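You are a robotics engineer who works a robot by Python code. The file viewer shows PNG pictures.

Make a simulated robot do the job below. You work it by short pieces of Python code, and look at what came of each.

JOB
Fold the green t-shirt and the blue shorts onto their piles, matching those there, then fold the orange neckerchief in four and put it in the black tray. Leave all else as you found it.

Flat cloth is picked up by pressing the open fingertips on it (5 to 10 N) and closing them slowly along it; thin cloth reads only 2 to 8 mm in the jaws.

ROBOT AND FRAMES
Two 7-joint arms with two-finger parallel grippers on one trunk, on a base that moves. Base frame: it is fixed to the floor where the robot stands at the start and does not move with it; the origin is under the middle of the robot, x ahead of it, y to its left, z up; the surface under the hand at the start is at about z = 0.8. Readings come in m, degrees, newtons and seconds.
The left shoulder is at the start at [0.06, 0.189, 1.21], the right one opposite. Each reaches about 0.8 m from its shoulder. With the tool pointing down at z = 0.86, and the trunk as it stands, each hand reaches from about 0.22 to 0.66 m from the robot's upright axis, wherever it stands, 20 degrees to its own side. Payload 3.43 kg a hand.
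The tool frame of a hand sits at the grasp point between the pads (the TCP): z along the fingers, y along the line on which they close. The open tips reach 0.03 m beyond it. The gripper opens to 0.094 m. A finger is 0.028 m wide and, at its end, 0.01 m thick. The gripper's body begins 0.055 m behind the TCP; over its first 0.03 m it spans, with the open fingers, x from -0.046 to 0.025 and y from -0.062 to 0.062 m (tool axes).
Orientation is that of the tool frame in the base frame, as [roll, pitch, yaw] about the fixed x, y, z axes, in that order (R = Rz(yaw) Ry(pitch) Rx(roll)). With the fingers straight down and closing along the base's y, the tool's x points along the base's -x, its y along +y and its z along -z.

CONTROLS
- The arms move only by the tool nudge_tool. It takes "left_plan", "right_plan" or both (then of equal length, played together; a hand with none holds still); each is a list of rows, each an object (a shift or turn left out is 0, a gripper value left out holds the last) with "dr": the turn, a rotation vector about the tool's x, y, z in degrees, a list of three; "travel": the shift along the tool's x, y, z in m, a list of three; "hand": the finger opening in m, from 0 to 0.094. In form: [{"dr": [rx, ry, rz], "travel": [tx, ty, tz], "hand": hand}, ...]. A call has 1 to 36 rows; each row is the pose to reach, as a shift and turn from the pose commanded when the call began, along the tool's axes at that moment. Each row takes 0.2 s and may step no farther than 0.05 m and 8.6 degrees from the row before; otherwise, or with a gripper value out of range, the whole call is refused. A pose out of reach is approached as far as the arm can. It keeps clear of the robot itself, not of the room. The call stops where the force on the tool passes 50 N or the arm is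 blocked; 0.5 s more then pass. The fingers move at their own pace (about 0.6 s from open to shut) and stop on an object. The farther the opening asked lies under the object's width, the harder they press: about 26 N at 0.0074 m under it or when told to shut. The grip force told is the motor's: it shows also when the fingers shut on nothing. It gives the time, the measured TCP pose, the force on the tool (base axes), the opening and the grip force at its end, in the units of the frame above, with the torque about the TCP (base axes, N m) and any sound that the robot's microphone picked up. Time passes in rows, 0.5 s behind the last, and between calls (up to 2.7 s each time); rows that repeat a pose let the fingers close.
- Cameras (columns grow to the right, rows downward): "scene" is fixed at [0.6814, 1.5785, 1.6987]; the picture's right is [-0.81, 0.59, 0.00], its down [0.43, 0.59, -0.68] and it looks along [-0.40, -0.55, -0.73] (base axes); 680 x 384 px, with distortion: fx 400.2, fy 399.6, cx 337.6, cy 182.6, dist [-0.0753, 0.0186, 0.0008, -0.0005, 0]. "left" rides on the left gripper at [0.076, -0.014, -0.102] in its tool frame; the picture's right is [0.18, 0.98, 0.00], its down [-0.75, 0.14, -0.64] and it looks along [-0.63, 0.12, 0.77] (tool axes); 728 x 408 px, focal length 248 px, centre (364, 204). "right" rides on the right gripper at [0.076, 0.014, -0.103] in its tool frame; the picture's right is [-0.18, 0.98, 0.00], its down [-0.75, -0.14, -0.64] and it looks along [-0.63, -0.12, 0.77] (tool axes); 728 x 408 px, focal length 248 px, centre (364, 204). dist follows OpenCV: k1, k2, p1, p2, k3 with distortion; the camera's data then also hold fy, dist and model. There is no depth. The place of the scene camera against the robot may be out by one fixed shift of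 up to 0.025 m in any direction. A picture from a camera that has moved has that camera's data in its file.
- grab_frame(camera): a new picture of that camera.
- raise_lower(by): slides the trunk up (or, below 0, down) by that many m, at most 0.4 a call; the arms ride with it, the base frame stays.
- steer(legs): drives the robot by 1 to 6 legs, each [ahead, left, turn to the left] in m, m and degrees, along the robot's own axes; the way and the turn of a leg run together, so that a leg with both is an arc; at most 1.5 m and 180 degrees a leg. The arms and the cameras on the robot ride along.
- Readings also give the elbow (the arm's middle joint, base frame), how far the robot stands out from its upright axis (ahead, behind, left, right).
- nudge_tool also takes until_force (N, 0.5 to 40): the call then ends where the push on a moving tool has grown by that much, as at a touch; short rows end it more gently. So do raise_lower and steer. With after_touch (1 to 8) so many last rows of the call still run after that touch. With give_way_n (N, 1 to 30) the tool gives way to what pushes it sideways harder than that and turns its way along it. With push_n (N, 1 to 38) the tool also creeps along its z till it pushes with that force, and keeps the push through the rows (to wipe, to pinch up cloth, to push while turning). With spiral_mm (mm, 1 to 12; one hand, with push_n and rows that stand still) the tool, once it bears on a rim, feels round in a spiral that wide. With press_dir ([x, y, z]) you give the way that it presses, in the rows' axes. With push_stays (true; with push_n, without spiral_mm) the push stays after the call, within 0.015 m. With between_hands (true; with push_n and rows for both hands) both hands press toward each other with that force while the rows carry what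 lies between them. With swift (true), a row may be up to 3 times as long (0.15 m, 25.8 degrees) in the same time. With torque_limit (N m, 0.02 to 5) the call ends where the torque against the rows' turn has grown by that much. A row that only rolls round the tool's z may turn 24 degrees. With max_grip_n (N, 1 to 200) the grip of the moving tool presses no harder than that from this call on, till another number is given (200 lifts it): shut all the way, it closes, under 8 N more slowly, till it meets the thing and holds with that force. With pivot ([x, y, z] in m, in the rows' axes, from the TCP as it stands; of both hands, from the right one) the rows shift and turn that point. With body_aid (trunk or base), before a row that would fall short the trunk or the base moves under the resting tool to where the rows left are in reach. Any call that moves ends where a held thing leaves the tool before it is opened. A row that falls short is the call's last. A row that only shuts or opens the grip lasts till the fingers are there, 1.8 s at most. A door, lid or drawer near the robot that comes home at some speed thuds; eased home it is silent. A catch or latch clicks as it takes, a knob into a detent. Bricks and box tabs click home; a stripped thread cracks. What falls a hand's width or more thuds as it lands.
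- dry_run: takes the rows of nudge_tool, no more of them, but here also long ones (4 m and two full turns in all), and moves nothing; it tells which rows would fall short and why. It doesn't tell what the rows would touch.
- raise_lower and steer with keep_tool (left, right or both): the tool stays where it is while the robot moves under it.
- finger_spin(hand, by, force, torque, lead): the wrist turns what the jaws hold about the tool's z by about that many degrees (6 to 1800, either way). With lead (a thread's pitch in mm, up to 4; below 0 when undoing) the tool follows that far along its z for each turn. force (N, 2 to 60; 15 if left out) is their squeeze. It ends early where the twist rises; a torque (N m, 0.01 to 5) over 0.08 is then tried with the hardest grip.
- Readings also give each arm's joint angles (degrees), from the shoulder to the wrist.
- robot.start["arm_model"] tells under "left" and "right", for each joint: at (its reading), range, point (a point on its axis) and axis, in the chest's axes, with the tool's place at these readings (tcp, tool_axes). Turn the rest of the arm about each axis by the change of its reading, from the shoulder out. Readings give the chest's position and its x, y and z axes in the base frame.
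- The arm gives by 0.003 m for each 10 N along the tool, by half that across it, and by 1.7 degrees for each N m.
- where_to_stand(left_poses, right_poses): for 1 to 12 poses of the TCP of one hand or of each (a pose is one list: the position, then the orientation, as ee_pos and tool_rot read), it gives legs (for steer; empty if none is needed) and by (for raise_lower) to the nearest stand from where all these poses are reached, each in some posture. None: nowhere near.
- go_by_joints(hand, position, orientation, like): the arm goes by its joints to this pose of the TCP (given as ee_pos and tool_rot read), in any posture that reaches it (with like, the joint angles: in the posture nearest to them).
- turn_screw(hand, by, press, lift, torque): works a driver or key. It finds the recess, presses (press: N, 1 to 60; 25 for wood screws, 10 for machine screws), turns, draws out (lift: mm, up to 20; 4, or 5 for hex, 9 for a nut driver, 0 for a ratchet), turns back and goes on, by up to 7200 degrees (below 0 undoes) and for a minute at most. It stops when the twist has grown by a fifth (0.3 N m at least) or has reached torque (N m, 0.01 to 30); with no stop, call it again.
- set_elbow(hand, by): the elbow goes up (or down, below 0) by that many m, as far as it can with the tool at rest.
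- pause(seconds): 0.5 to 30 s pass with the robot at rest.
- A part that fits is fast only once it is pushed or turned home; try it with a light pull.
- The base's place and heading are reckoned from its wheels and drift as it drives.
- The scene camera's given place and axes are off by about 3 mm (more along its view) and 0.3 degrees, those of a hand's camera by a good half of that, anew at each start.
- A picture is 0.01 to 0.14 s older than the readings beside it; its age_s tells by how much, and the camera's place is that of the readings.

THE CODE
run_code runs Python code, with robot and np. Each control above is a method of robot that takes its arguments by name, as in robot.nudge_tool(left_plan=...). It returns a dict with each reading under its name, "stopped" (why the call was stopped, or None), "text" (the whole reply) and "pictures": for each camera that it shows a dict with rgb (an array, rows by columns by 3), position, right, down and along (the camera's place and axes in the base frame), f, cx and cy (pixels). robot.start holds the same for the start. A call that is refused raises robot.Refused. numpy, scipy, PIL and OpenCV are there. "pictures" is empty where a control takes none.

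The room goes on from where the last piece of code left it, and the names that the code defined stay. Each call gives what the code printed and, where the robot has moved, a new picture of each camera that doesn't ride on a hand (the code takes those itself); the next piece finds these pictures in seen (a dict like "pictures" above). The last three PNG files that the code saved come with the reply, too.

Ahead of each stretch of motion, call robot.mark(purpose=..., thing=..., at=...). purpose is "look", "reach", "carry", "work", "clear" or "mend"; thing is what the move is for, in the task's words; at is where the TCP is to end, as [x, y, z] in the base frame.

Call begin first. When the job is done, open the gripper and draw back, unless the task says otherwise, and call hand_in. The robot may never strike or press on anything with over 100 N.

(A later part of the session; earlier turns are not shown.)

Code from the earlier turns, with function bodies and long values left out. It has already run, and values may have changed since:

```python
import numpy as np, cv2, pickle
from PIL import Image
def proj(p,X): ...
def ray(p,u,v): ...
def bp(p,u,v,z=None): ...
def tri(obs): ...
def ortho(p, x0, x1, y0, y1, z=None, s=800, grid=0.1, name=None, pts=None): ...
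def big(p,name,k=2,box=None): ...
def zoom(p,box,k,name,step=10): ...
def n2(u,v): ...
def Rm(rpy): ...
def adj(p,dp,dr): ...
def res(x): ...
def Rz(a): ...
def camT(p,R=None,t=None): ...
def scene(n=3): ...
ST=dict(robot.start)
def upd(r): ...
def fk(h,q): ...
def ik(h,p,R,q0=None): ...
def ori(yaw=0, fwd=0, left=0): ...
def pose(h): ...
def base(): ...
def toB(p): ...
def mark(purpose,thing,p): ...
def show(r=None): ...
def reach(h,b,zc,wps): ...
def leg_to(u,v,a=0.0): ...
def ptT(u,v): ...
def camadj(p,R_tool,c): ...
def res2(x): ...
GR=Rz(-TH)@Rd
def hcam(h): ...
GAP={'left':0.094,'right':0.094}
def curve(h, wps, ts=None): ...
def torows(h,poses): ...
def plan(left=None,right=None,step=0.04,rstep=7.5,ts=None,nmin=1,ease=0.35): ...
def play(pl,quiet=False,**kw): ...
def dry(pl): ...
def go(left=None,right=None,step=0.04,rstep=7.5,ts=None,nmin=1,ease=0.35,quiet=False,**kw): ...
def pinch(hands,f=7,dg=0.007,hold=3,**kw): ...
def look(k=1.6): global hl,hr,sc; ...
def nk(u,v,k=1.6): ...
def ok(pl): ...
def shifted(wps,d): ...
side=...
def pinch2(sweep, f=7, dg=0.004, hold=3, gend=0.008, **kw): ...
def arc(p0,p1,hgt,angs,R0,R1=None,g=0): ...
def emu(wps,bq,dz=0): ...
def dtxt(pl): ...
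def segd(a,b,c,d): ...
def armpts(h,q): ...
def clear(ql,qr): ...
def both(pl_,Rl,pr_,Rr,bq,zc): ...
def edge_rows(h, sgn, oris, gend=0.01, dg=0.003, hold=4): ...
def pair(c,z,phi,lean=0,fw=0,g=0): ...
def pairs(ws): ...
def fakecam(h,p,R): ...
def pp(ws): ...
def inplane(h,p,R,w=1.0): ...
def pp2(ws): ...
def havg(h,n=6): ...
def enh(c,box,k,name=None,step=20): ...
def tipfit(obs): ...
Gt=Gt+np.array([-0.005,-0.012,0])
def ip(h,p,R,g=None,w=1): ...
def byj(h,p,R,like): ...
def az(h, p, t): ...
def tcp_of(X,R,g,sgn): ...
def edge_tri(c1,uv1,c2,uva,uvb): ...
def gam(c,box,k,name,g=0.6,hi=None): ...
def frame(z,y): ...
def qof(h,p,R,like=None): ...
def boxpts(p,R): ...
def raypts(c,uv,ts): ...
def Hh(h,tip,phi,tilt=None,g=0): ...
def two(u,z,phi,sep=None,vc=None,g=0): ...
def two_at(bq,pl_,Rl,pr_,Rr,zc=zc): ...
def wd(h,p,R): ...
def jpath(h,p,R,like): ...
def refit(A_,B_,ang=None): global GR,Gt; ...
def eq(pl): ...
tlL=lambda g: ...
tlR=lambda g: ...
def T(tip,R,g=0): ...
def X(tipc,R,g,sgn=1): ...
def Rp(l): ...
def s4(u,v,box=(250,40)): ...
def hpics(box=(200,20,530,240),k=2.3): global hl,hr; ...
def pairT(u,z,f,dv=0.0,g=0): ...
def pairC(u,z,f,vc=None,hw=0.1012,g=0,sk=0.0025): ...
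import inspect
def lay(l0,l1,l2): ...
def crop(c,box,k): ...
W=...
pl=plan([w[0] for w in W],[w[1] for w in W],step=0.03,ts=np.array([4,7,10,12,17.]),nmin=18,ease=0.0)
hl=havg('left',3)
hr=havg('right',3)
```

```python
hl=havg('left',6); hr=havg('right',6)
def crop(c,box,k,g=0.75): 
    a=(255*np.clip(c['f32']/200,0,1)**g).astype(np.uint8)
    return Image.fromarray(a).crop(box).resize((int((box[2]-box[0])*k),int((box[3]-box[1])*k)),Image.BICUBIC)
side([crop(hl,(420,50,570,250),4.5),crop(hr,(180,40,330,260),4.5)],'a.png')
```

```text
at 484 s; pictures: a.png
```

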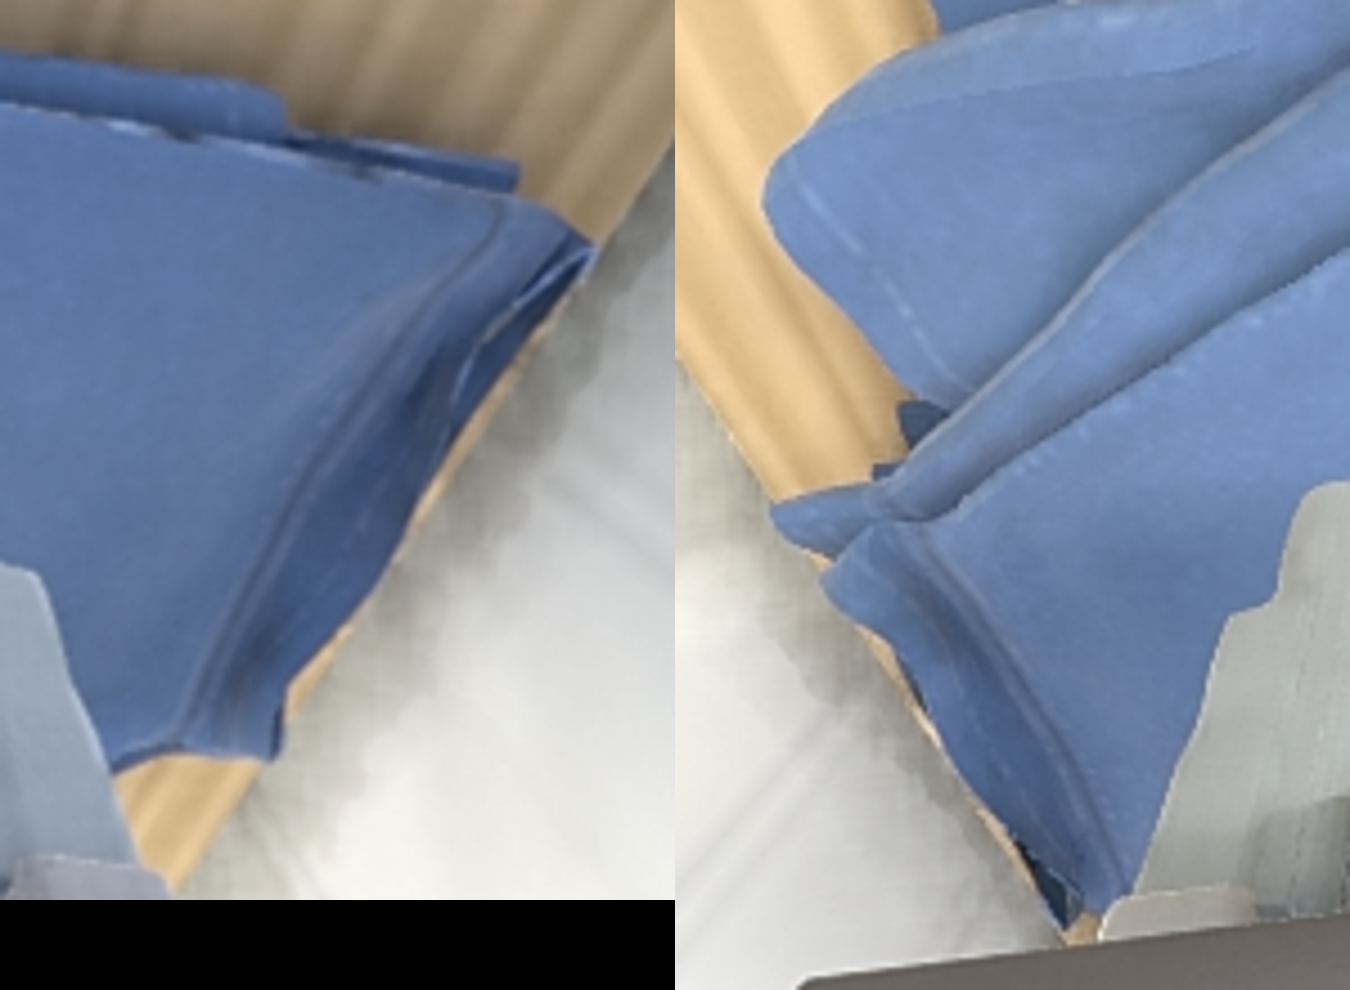

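```python
print(tri([(hl,552.9,105.6),(hr,266.7,246.7)]))
print(tri([(hl,480.4,219.3),(hr,212.2,168.4)]))
print(tri([(hl,482.5,217),(hr,201.6,153.8)]))
print('seam right',tri([(hl,420+182/4.5,50+735/4.5),(hr,180+(915-675)/4.5,40+530/4.5)]))
print('mid edge',tri([(hl,420+400/4.5,50+548/4.5),(hr,180+(945-675)/4.5,40+770/4.5)]))
for z in (0.84,0.855,0.87):
    ims=[ortho(c,0.9,1.1,1.2,1.58,z=z,s=1800,grid=0.05) for c in(hl,hr)]
    side(ims,'o%d.png'%(z*1000))
```

```text
(array([1.03252889, 1.5179913 , 0.85486007]), [array([1.8, 0.6]), array([ 1. , -0.6])])
(array([1.02246332, 1.34809263, 0.86869245]), [array([1. , 0.6]), array([ 1.2, -0.5])])
(array([1.04354179, 1.33535847, 0.84867925]), [array([1. , 0.6]), array([ 1.3, -0.5])])
seam right (array([0.99733238, 1.34435573, 0.85375495]), [array([1.2, 0.6]), array([ 1.5, -0.6])])
mid edge (array([1.030551  , 1.42844899, 0.85901387]), [array([2.8, 1.3]), array([ 2.5, -1.3])])
at 484 s; pictures: o840.png, o855.png, o870.png
```

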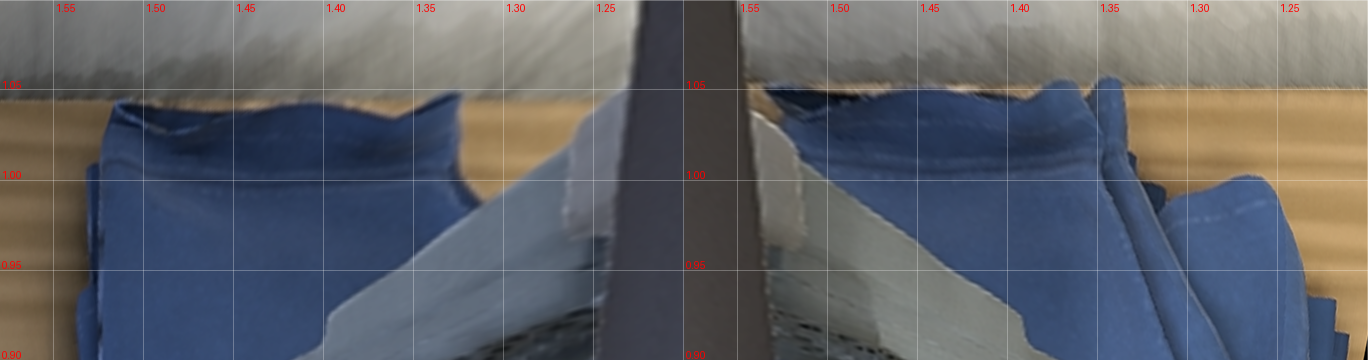

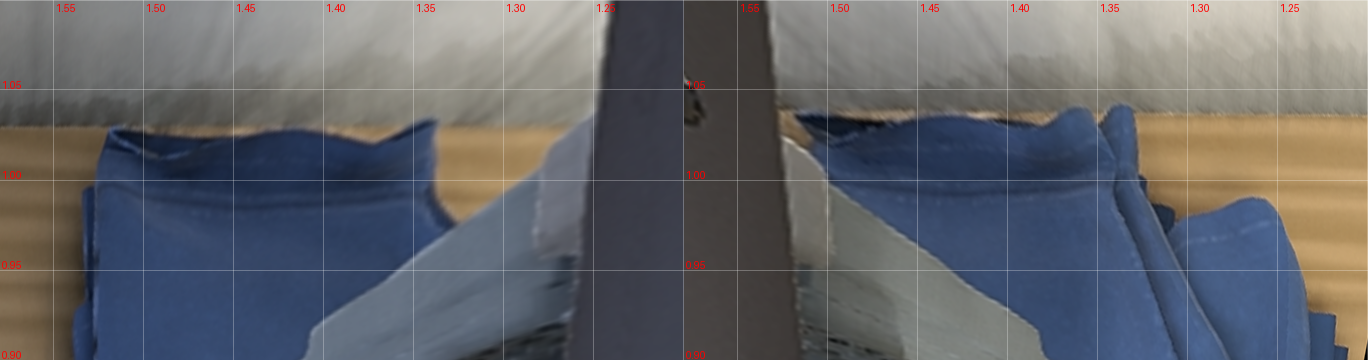

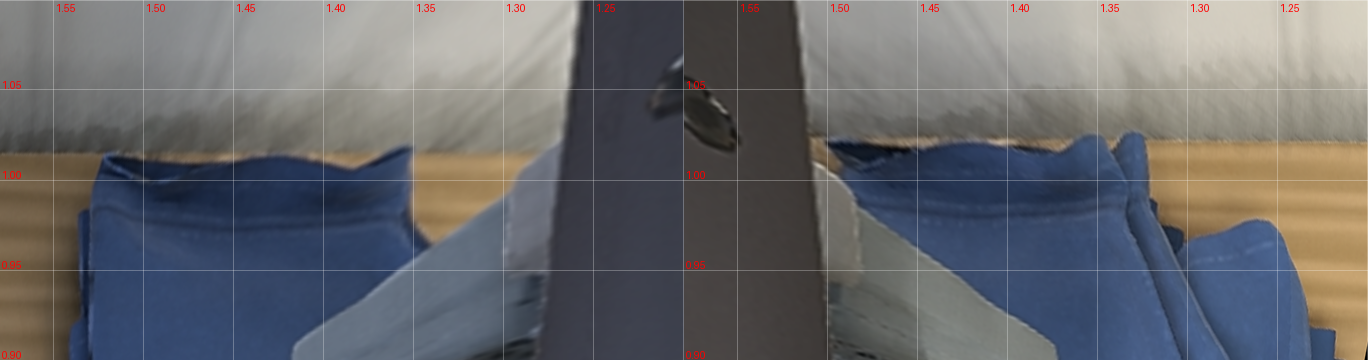

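```python
sc=scene(8)
Image.fromarray(sc['rgb']).crop((100,40,270,165)).resize((1360,1000),Image.BICUBIC).save('s.png')
ortho(sc,0.25,0.75,-0.32,0.48,z=0.804,s=1500,grid=0.05,name='o.png')
print(ST.get('stands out'),[k for k in ST if 'stand' in k])
for px in[(450,25),(560,70),(680,125),(396,70),(355,50),(620,182)]: print(px,np.round(bp(sc,*px,0.0),2))
print(GR,Gt); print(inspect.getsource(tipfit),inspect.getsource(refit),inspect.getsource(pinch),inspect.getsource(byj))
```

```text
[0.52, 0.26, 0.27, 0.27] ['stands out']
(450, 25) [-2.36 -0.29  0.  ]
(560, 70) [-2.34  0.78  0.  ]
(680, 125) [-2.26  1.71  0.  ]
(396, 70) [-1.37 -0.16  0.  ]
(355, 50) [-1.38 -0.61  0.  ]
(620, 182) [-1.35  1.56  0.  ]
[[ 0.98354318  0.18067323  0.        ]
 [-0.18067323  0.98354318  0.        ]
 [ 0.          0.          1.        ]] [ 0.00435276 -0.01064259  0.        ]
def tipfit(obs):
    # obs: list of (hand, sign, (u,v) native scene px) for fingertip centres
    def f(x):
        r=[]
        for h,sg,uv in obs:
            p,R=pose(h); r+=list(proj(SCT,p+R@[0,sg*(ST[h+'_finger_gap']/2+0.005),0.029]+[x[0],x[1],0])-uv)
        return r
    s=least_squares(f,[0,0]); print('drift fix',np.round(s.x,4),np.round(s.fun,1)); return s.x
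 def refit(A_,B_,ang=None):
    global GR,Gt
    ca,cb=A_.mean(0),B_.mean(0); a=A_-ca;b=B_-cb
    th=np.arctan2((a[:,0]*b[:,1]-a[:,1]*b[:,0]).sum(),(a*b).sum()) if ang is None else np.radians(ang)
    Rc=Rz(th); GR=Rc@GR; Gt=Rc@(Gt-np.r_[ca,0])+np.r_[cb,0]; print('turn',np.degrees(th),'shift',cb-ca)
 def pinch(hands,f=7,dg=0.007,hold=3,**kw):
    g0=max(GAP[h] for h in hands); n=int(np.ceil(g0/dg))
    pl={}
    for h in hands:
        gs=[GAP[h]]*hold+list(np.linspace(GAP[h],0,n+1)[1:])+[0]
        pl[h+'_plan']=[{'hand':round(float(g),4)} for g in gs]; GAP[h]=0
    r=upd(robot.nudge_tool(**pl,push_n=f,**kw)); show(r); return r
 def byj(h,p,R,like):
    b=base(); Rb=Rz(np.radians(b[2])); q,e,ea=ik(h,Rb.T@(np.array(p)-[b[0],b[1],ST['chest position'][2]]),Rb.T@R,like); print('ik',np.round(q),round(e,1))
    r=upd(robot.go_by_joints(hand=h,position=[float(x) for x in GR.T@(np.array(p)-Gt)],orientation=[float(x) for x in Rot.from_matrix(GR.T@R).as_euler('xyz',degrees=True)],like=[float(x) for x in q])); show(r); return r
at 484 s; pictures: s.png, o.png
```

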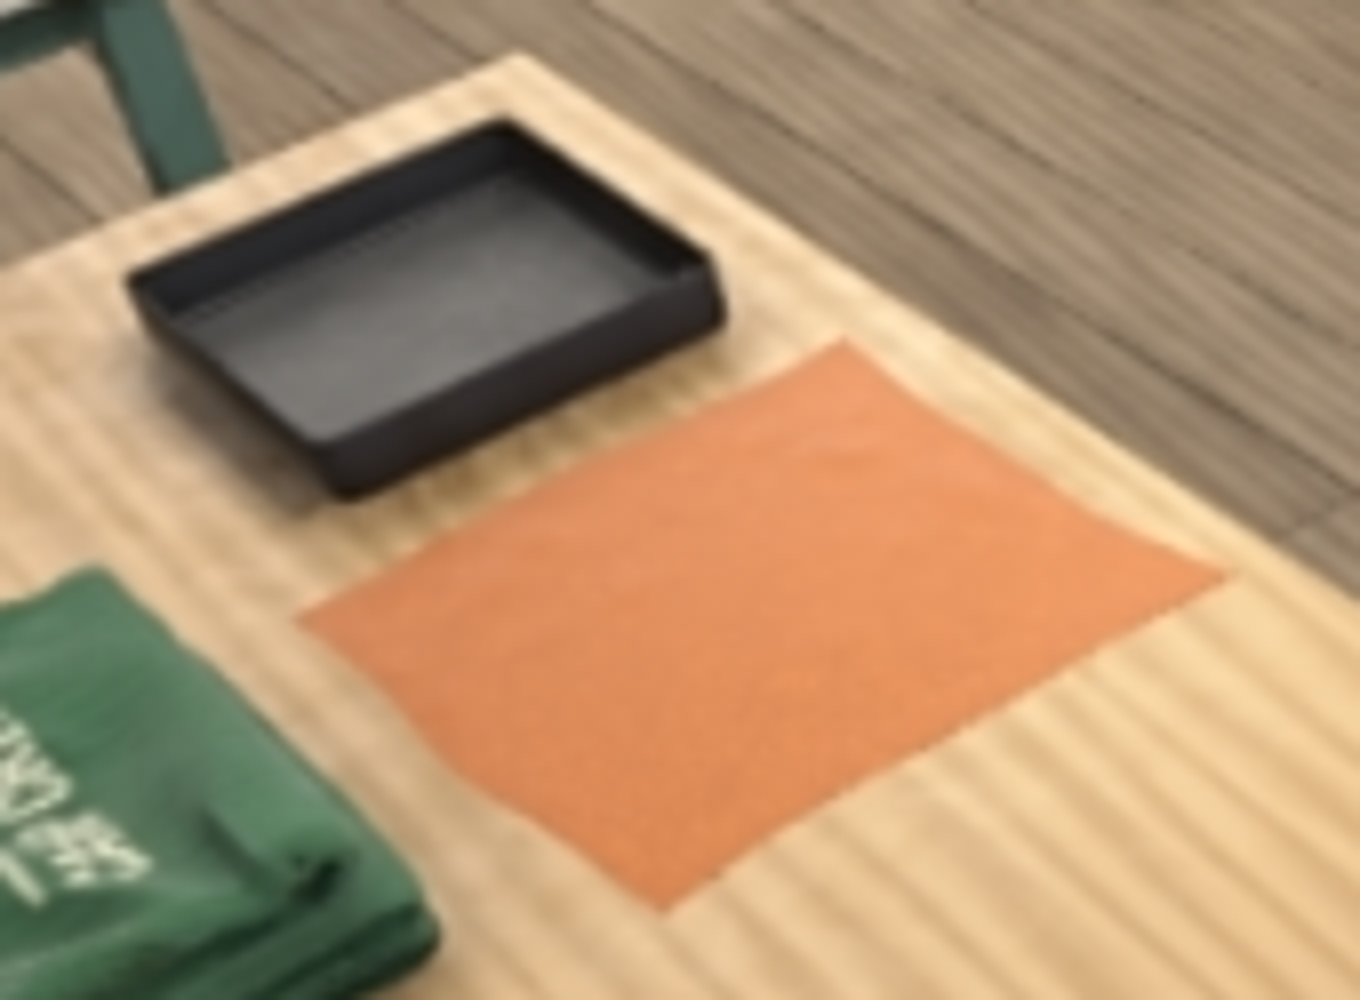

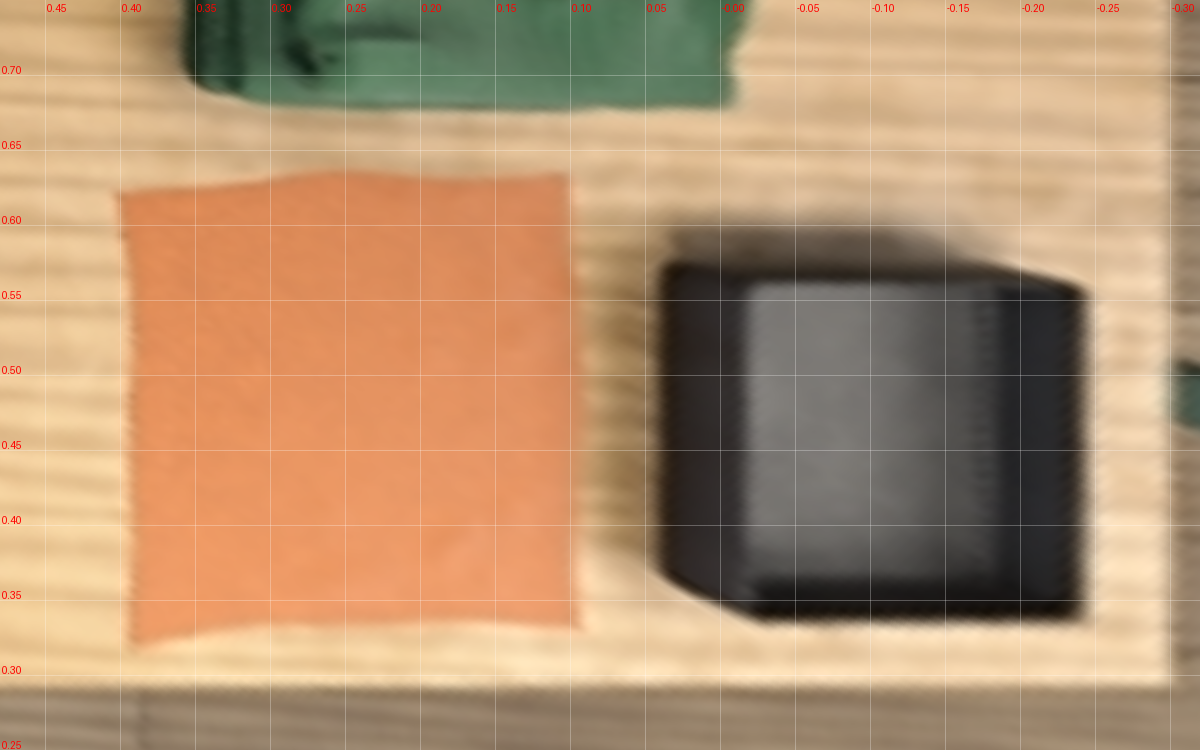

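```python
NK=dict(NR=np.array([0.331,0.092]),NL=np.array([0.320,0.393]),FL=np.array([0.622,0.402]),FR=np.array([0.634,0.102]))
YW=2.2
def two(uL,uR,z,f,g,vL=0.378,vR=0.125): return T((uL,vL,z),ori(-90+YW,f),g),T((uR,vR,z),ori(90+YW,f),g)
for u0 in (0.03,0.045):
    bq=(u0,0.25,0)
    W=[two(0.602,0.613,0.86,0,0.05),two(0.602,0.613,0.803,0,0.05),two(0.54,0.55,0.865,3,0.0),two(0.512,0.522,0.81,8,0.0),two(0.46,0.47,0.812,0,0.03)]
    pl=plan(emu([w[0] for w in W],bq),emu([w[1] for w in W],bq),step=0.03)
    print(u0,dtxt(pl))
    for h,i in(('left',0),('right',1)):
        print([tuple(qof(h,*emu([w[i]],bq)[0][:2])[0][[3,4,5]]) for w in W])
```

```text
0.03 25 rows: every row is in reach
[(np.float64(64.0), np.float64(0.0), np.float64(41.0)), (np.float64(57.0), np.float64(0.0), np.float64(39.0)), (np.float64(84.0), np.float64(-1.0), np.float64(23.0)), (np.float64(86.0), np.float64(-11.0), np.float64(6.0)), (np.float64(92.0), np.float64(0.0), np.float64(10.0))]
[(np.float64(48.0), np.float64(-0.0), np.float64(46.0)), (np.float64(42.0), np.float64(-0.0), np.float64(45.0)), (np.float64(67.0), np.float64(-1.0), np.float64(29.0)), (np.float64(69.0), np.float64(-6.0), np.float64(12.0)), (np.float64(74.0), np.float64(-0.0), np.float64(17.0))]
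0.045 25 rows: every row is in reach
[(np.float64(68.0), np.float64(0.0), np.float64(37.0)), (np.float64(62.0), np.float64(0.0), np.float64(35.0)), (np.float64(87.0), np.float64(-1.0), np.float64(20.0)), (np.float64(84.0), np.float64(-15.0), np.float64(4.0)), (np.float64(95.0), np.float64(1.0), np.float64(7.0))]
[(np.float64(52.0), np.float64(-0.0), np.float64(43.0)), (np.float64(46.0), np.float64(-0.0), np.float64(41.0)), (np.float64(70.0), np.float64(-1.0), np.float64(26.0)), (np.float64(71.0), np.float64(-8.0), np.float64(10.0)), (np.float64(77.0), np.float64(-0.0), np.float64(14.0))]
at 484 s; pictures: scene
```

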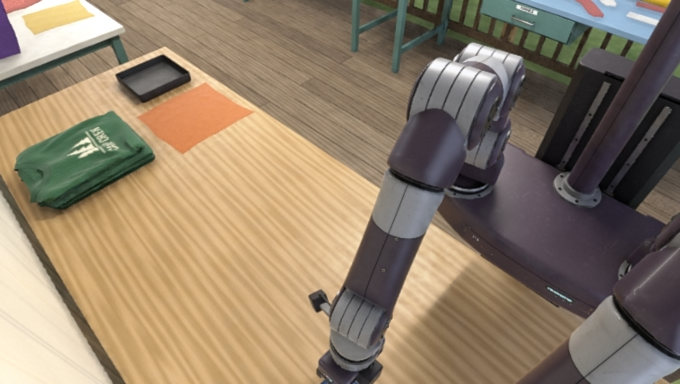

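```python
mark('reach','orange neckerchief',(0.602,0.378,0.835))
r=upd(robot.steer(legs=[leg_to(0.025,0.25,0)])); show(r)
L,R=two(0.598,0.609,0.895,0,0.048)
pl=plan([L],[R],step=0.03)
if ok(pl): play(pl)
hl=havg('left',3); hr=havg('right',3)
side([Image.fromarray(hl['rgb']),Image.fromarray(hr['rgb'])],'a.png')
side([ortho(c,0.25,0.75,-0.05,0.5,z=0.804,s=1300,grid=0.05) for c in(hl,hr)],'b.png')
sc=scene(5); Image.fromarray(sc['rgb']).crop((90,30,270,165)).resize((1260,945),Image.BICUBIC).save('s.png')
```

```text
t 490.6 base [ 0.019  0.26  -0.909] chest z 1.2204 stopped None
left [0.498  0.3402 1.0185] z [ 0.1  -0.   -0.99] y [ 0.99 -0.02  0.1 ] F [-0.5  0.1  0.1] gap 0.0301 0.1 q [-14.6, 35.1, 12.4, 99.8, -3.3, 26.8, -72.8]
right [0.5005 0.138  1.0175] z [ 0.1  -0.   -0.99] y [-0.99  0.01 -0.1 ] F [ 0.  -0.4 -0.5] gap 0.0304 0.0 q [-10.4, 23.4, 35.3, 84.7, -2.5, 30.9, -77.4]
  > stops so far: 1
rows 7
t 493.2 base [ 0.019  0.26  -0.909] chest z 1.2203 stopped None
left [0.5989 0.3784 0.9242] z [-0.  0. -1.] y [ 1.    0.04 -0.  ] F [-0.5 -0.   0.6] gap 0.0462 0.0 q [-7.1, 66.5, 4.4, 65.4, -0.1, 43.6, -79.9]
right [0.6103 0.1254 0.9245] z [ 0. -0. -1.] y [-1.   -0.04  0.  ] F [-0.3 -0.5 -0.6] gap 0.0462 0.0 q [-6.6, 63.1, 19.0, 48.1, -0.1, 49.6, -86.1]
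  > left joints allow a turn about the tool's z of: [90.0, -250.0]
  > right joints allow a turn about the tool's z of: [250.0, -80.0]
  > stops so far: 1
at 493 s; pictures: scene, a.png, b.png, s.png
```

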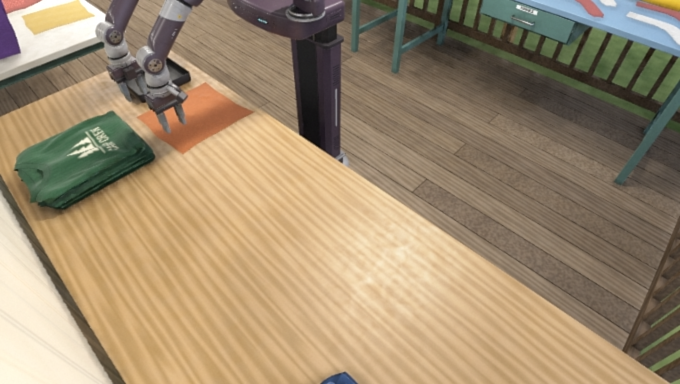

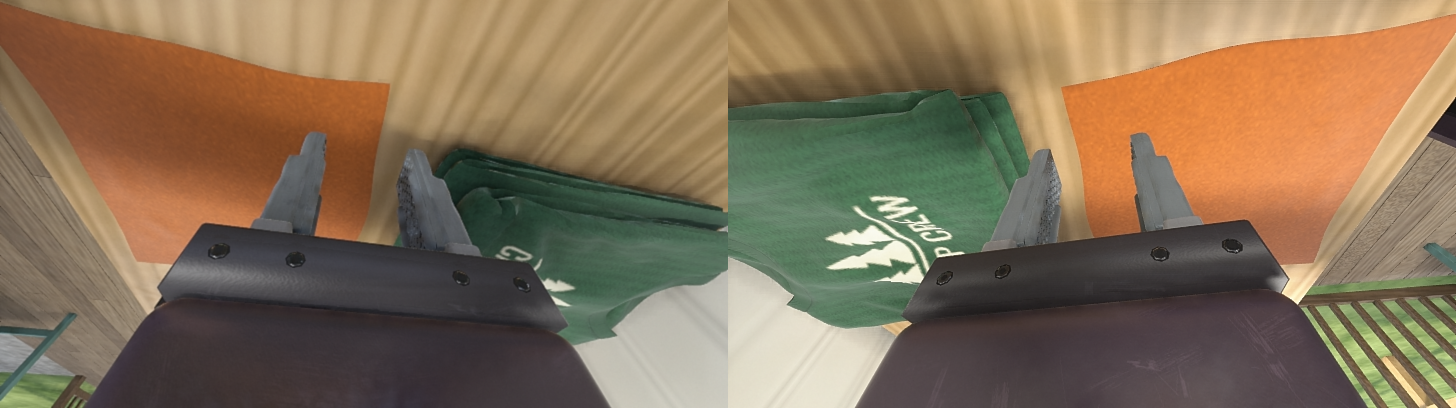

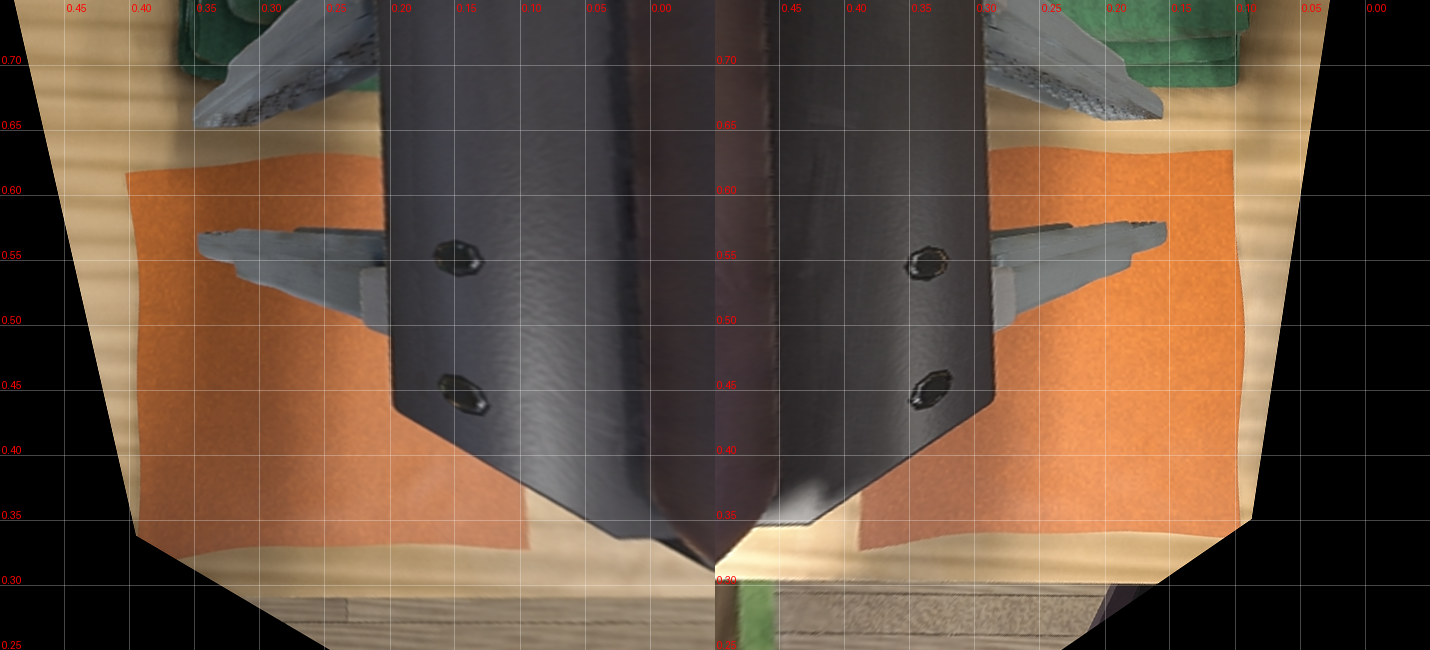

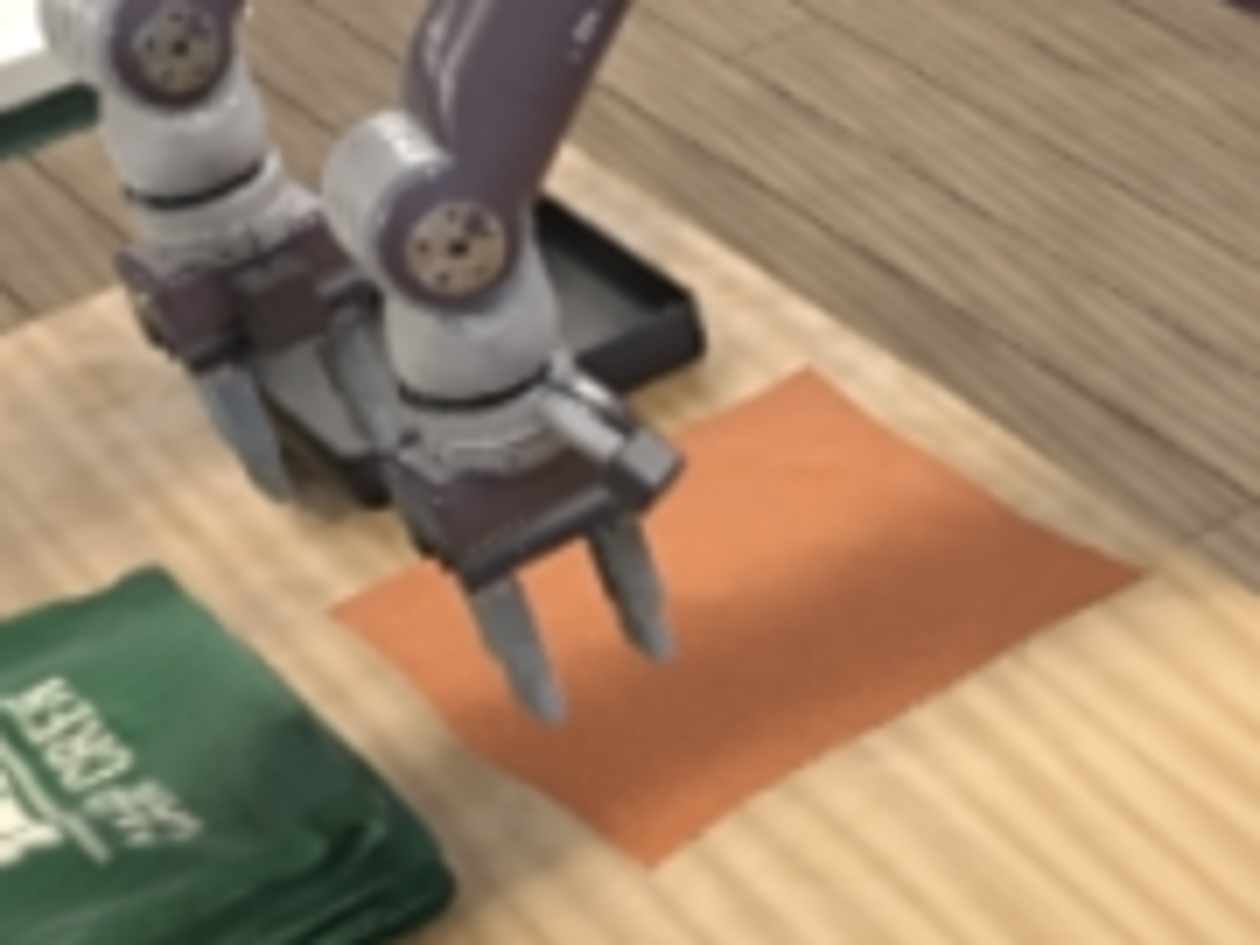

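```python
g0=0.048
lean=lambda g: -min(7,np.degrees(np.arcsin(0.002/(g+0.003))))
oL=lambda g: ori(-90+YW,lean(g)); oR=lambda g: ori(90+YW,lean(g))
L=X((0.5755,0.378,0.8095),oL(g0),g0,-1); R=X((0.5895,0.125,0.8095),oR(g0),g0,1)
print(L[0],R[0])
pl=plan([L],[R],step=0.025,nmin=6)
if ok(pl): play(pl)
hpics()
pl=eq({'left':edge_rows('left',-1,oL,gend=0.004),'right':edge_rows('right',1,oR,gend=0.004)})
print(ok(pl),len(pl['left']))
```

```text
[0.60064033 0.37892131 0.83853644] [0.61464033 0.12592131 0.83853644]
rows 6
t 494.9 base [ 0.019  0.26  -0.909] chest z 1.2182 stopped None
left [0.6012 0.3786 0.838 ] z [-0.04 -0.   -1.  ] y [ 1.    0.04 -0.04] F [-0.6  0.2  0.3] gap 0.0462 0.1 q [-6.8, 87.3, -8.3, 58.8, 0.6, 44.1, -80.7]
right [0.6153 0.1258 0.8386] z [-0.03 -0.   -1.  ] y [-1.   -0.04  0.03] F [-0.2 -0.5 -0.2] gap 0.0462 0.0 q [-6.5, 83.8, 9.7, 36.2, 0.2, 52.1, -86.4]
  > left joints allow a turn about the tool's z of: [90.0, -250.0]
  > right joints allow a turn about the tool's z of: [260.0, -80.0]
  > stops so far: 1
True 21
at 495 s; pictures: scene, a.png
```

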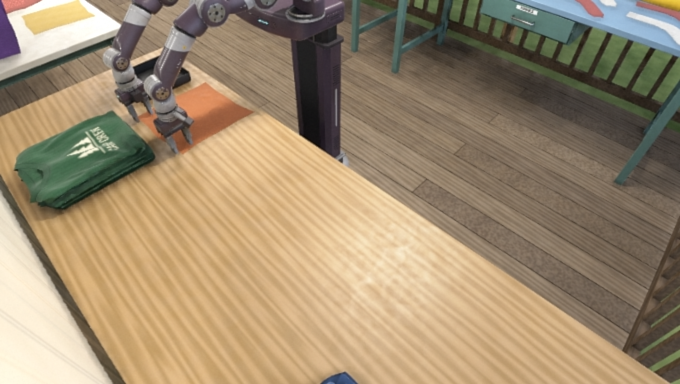

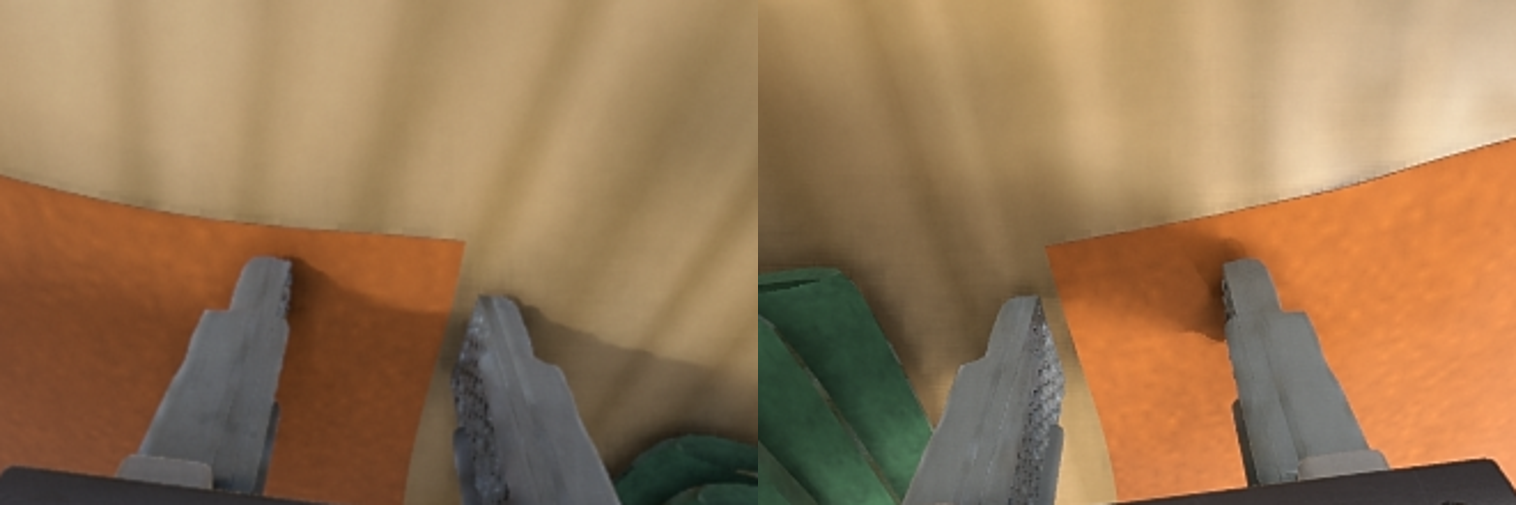

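```python
r=play(pl,push_n=7)
hpics()
```

```text
rows 21
t 498.5 base [ 0.019  0.26  -0.909] chest z 1.2182 stopped None
left [0.5894 0.3776 0.8349] z [-0.11 -0.   -0.99] y [ 0.99  0.04 -0.11] F [5.3 1.  5.2] gap 0.0136 2.8 q [-7.0, 88.6, -8.3, 56.6, 1.1, 49.1, -80.9]
right [0.6036 0.1259 0.8359] z [-0.09  0.   -1.  ] y [-0.99 -0.04  0.09] F [ 6.4 -0.2  7. ] gap 0.0134 2.8 q [-6.4, 86.6, 3.9, 40.1, 0.7, 54.6, -87.1]
  > right hand out of reach, approached as far as the arm can: row 16 (row 16: joint 6 at its end (1 is at the shoulder); short by 0.001 m and 1.0 degrees)
  > left joints allow a turn about the tool's z of: [90.0, -250.0]
  > right joints allow a turn about the tool's z of: [260.0, -80.0]
  > stops so far: 1
at 499 s; pictures: scene, a.png
```

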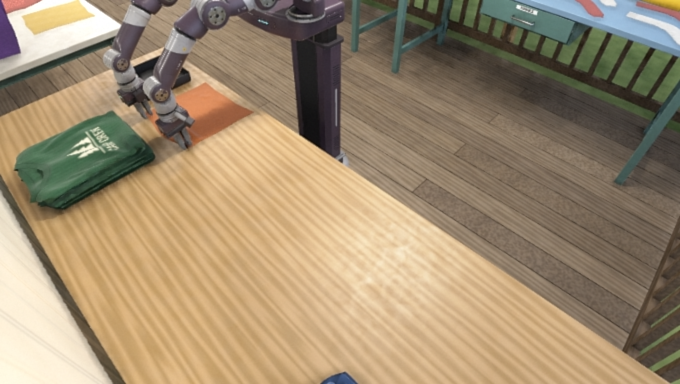

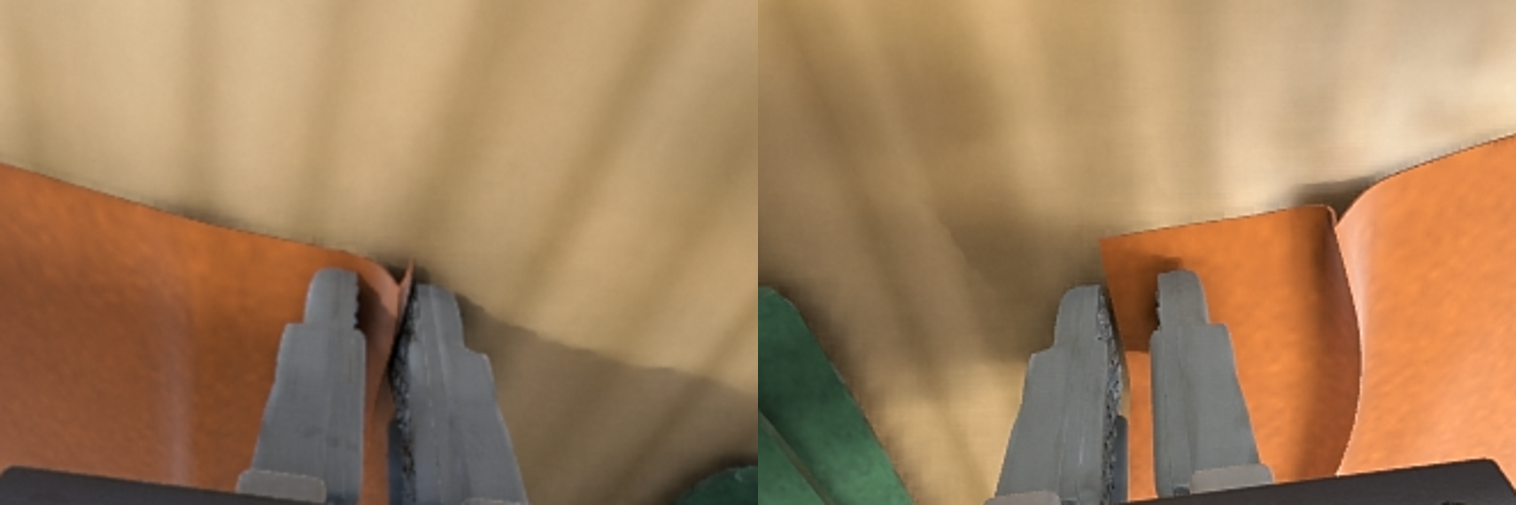

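```python
mark('mend','orange neckerchief',(0.614,0.125,0.84))
GAP['left']=GAP['right']=0.0135
p,R=pose('right'); Xc=p+R@[0,0.0135/2,0.03]; print(Xc)
rowsR=[X(Xc,ori(90+YW,f),0.0135,1) for f in(-2.5,0,3,3,3)]+[X(Xc+[d,0,0],ori(90+YW,3),0.0135,1) for d in np.linspace(0.004,0.029,7)]
pL,RL=pose('left'); rowsL=[(pL+[-0.0012*min(i+1,4),0,0],RL,max(0,0.0135-0.0035*(i+1))) for i in range(len(rowsR))]
pl={'left':rowsL,'right':rowsR}
if ok(pl): play(pl,push_n=4)
hpics()
```

```text
[0.59404955 0.12569359 0.80666877]
rows 12
t 501.3 base [ 0.019  0.26  -0.909] chest z 1.2181 stopped None
left [0.5819 0.3776 0.8344] z [-0.12  0.   -0.99] y [ 0.99  0.03 -0.12] F [1.3 0.6 3.3] gap 0.0022 18.0 q [-7.1, 87.8, -7.8, 58.1, 1.2, 48.7, -81.2]
right [0.6234 0.1258 0.836 ] z [ 0.03  0.   -1.  ] y [-1.   -0.04 -0.03] F [-1.9 -0.3  5.3] gap 0.0128 0.5 q [-6.5, 84.4, 6.0, 41.6, -0.2, 46.2, -86.3]
  > left joints allow a turn about the tool's z of: [90.0, -250.0]
  > right joints allow a turn about the tool's z of: [260.0, -80.0]
  > stops so far: 1
at 502 s; pictures: scene, a.png
```

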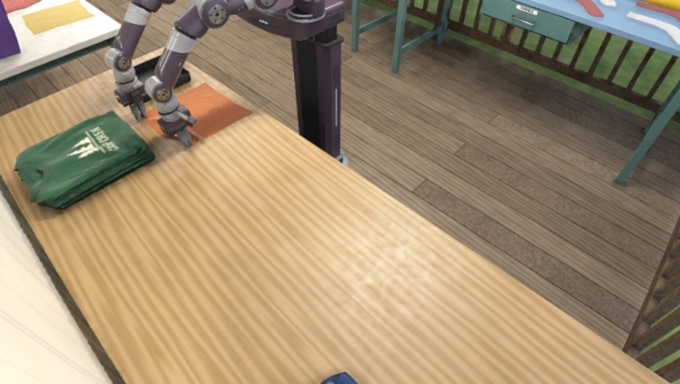

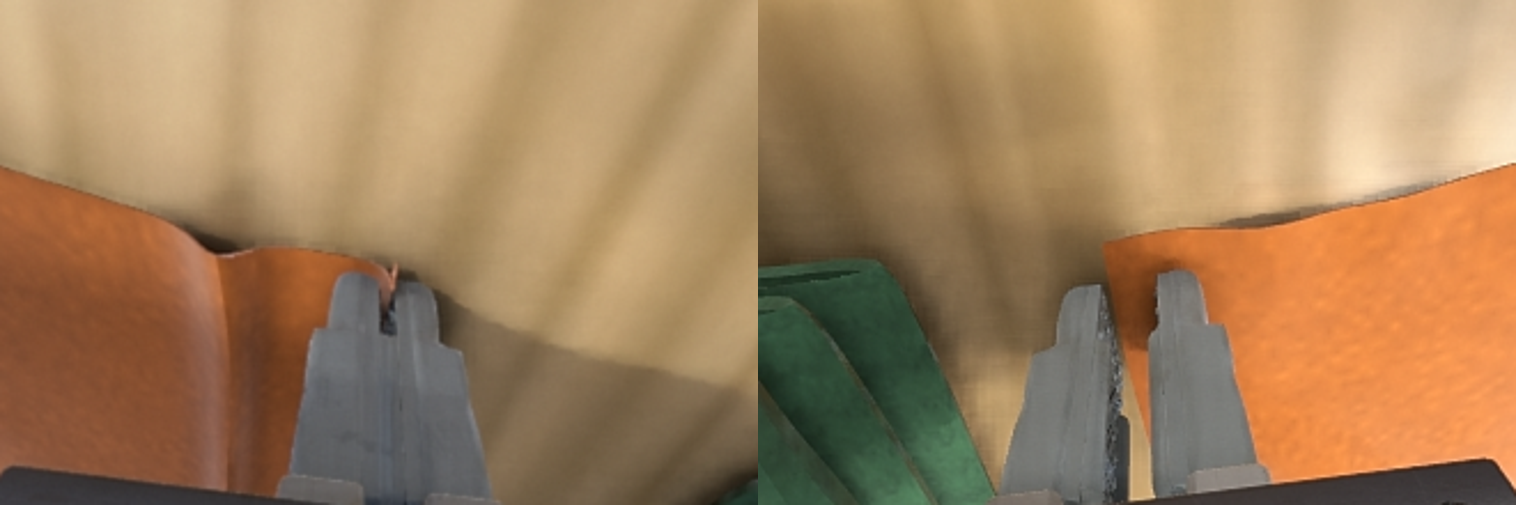

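```python
hr=havg('right',3); hl=havg('left',3)
print('corner',np.round(bp(hr,200+(1106-759)/2.3,20+241/2.3,0.804),4),'edge',np.round(bp(hr,200+(1125-759)/2.3,20+345/2.3,0.804),4))
eR=bp(hr,200+(1122-759)/2.3,20+325/2.3,0.804); print(eR)
g0=0.042
p,R=pose('right'); Xc=p+R@[0,0.0135/2,0.03]
tgt=np.array([eR[0]+0.003-0.040,0.125,0.8105])
W=[X(Xc+[0,0,0.009],ori(90+YW,2),0.016,1),X(tgt+[0.004,0,0.003],ori(90+YW,0),g0,1),X(tgt,ori(90+YW,0),g0,1)]
pl=plan(None,W,nmin=6,ts=np.array([1,3,4.]),ease=0)
if ok(pl): play(pl)
hpics()
```

```text
corner [0.6291 0.102  0.804 ] edge [0.6292 0.1319 0.804 ]
[0.62898696 0.12554834 0.804     ]
rows 6
t 503.2 base [ 0.019  0.26  -0.909] chest z 1.218 stopped None
left [0.5819 0.3776 0.8344] z [-0.12  0.   -0.99] y [ 0.99  0.03 -0.12] F [0.3 1.  4.5] gap 0.0022 18.4 q [-7.1, 87.7, -7.7, 58.2, 1.2, 48.7, -81.2]
right [0.6135 0.1248 0.839 ] z [ 0.01  0.   -1.  ] y [-1.   -0.04 -0.01] F [-0.2 -0.4 -0.3] gap 0.0418 0.1 q [-6.5, 81.3, 7.9, 45.0, 0.0, 45.1, -86.4]
  > right joints allow a turn about the tool's z of: [260.0, -80.0]
  > stops so far: 1
at 503 s; pictures: scene, a.png
```

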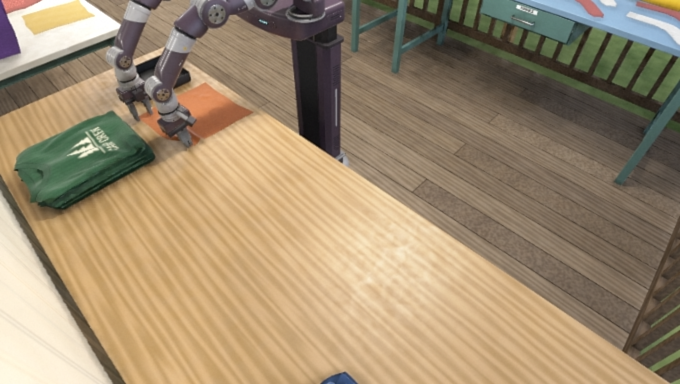

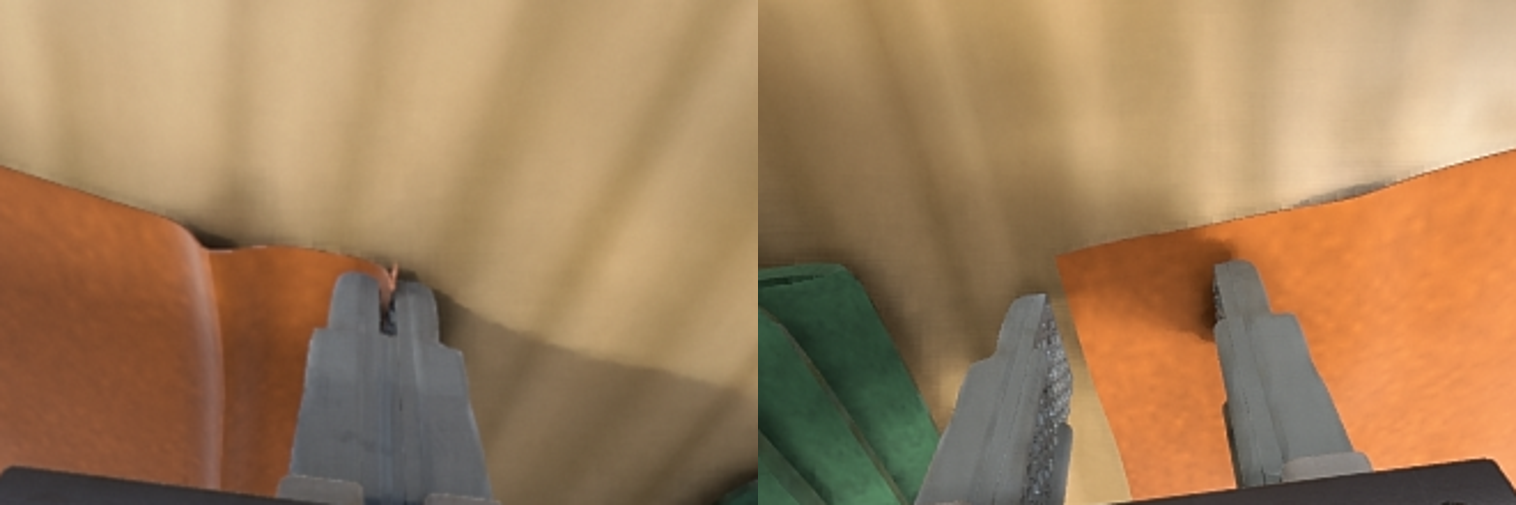

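```python
mark('reach','orange neckerchief',(0.594,0.125,0.835))
lean2=lambda g: -min(2.5,np.degrees(np.arcsin(0.0005/(g+0.003))))
rows=edge_rows('right',1,lambda g: ori(90+YW,lean2(g)),gend=0.004)
r=play({'right':rows},push_n=7)
hpics()
```

```text
rows 19
t 507.2 base [ 0.019  0.26  -0.909] chest z 1.2181 stopped None
left [0.5819 0.3776 0.8344] z [-0.12 -0.   -0.99] y [ 0.99  0.03 -0.12] F [1.2 0.2 3.9] gap 0.0022 18.5 q [-7.1, 87.8, -7.8, 58.1, 1.2, 48.7, -81.2]
right [0.5971 0.1244 0.8354] z [-0.04  0.   -1.  ] y [-1.   -0.04  0.04] F [1.9 0.2 7.8] gap 0.0088 3.9 q [-6.5, 80.2, 9.0, 47.0, 0.4, 45.8, -86.6]
  > right joints allow a turn about the tool's z of: [260.0, -80.0]
  > stops so far: 1
at 508 s; pictures: scene, a.png
```

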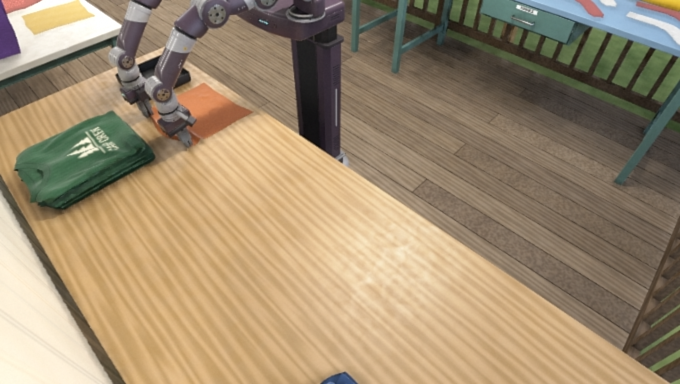

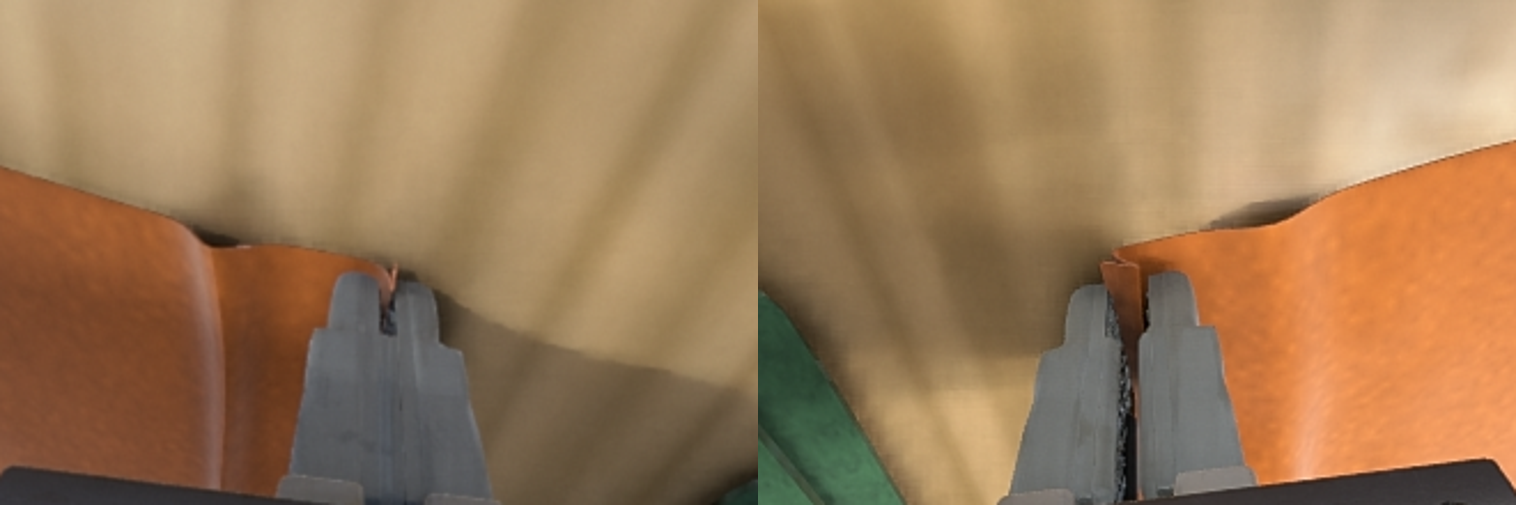

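```python
r=upd(robot.nudge_tool(right_plan=[{'hand':0.0,'travel':[0,0,-0.001]}]*2)); GAP['right']=0; show(r)
hpics(box=(300,90,430,200),k=5.5)
```

```text
t 508.0 base [ 0.019  0.26  -0.909] chest z 1.218 stopped None
left [0.5819 0.3776 0.8344] z [-0.12  0.   -0.99] y [ 0.99  0.03 -0.12] F [1.  0.6 3.8] gap 0.0022 18.6 q [-7.1, 87.8, -7.8, 58.1, 1.2, 48.8, -81.2]
right [0.5969 0.1245 0.8354] z [-0.04  0.   -1.  ] y [-1.   -0.04  0.04] F [ 1.1 -0.4  6.3] gap 0.0088 4.0 q [-6.5, 80.2, 9.0, 47.0, 0.3, 45.9, -86.5]
  > right joints allow a turn about the tool's z of: [260.0, -80.0]
  > stops so far: 1
at 508 s; pictures: scene, a.png
```

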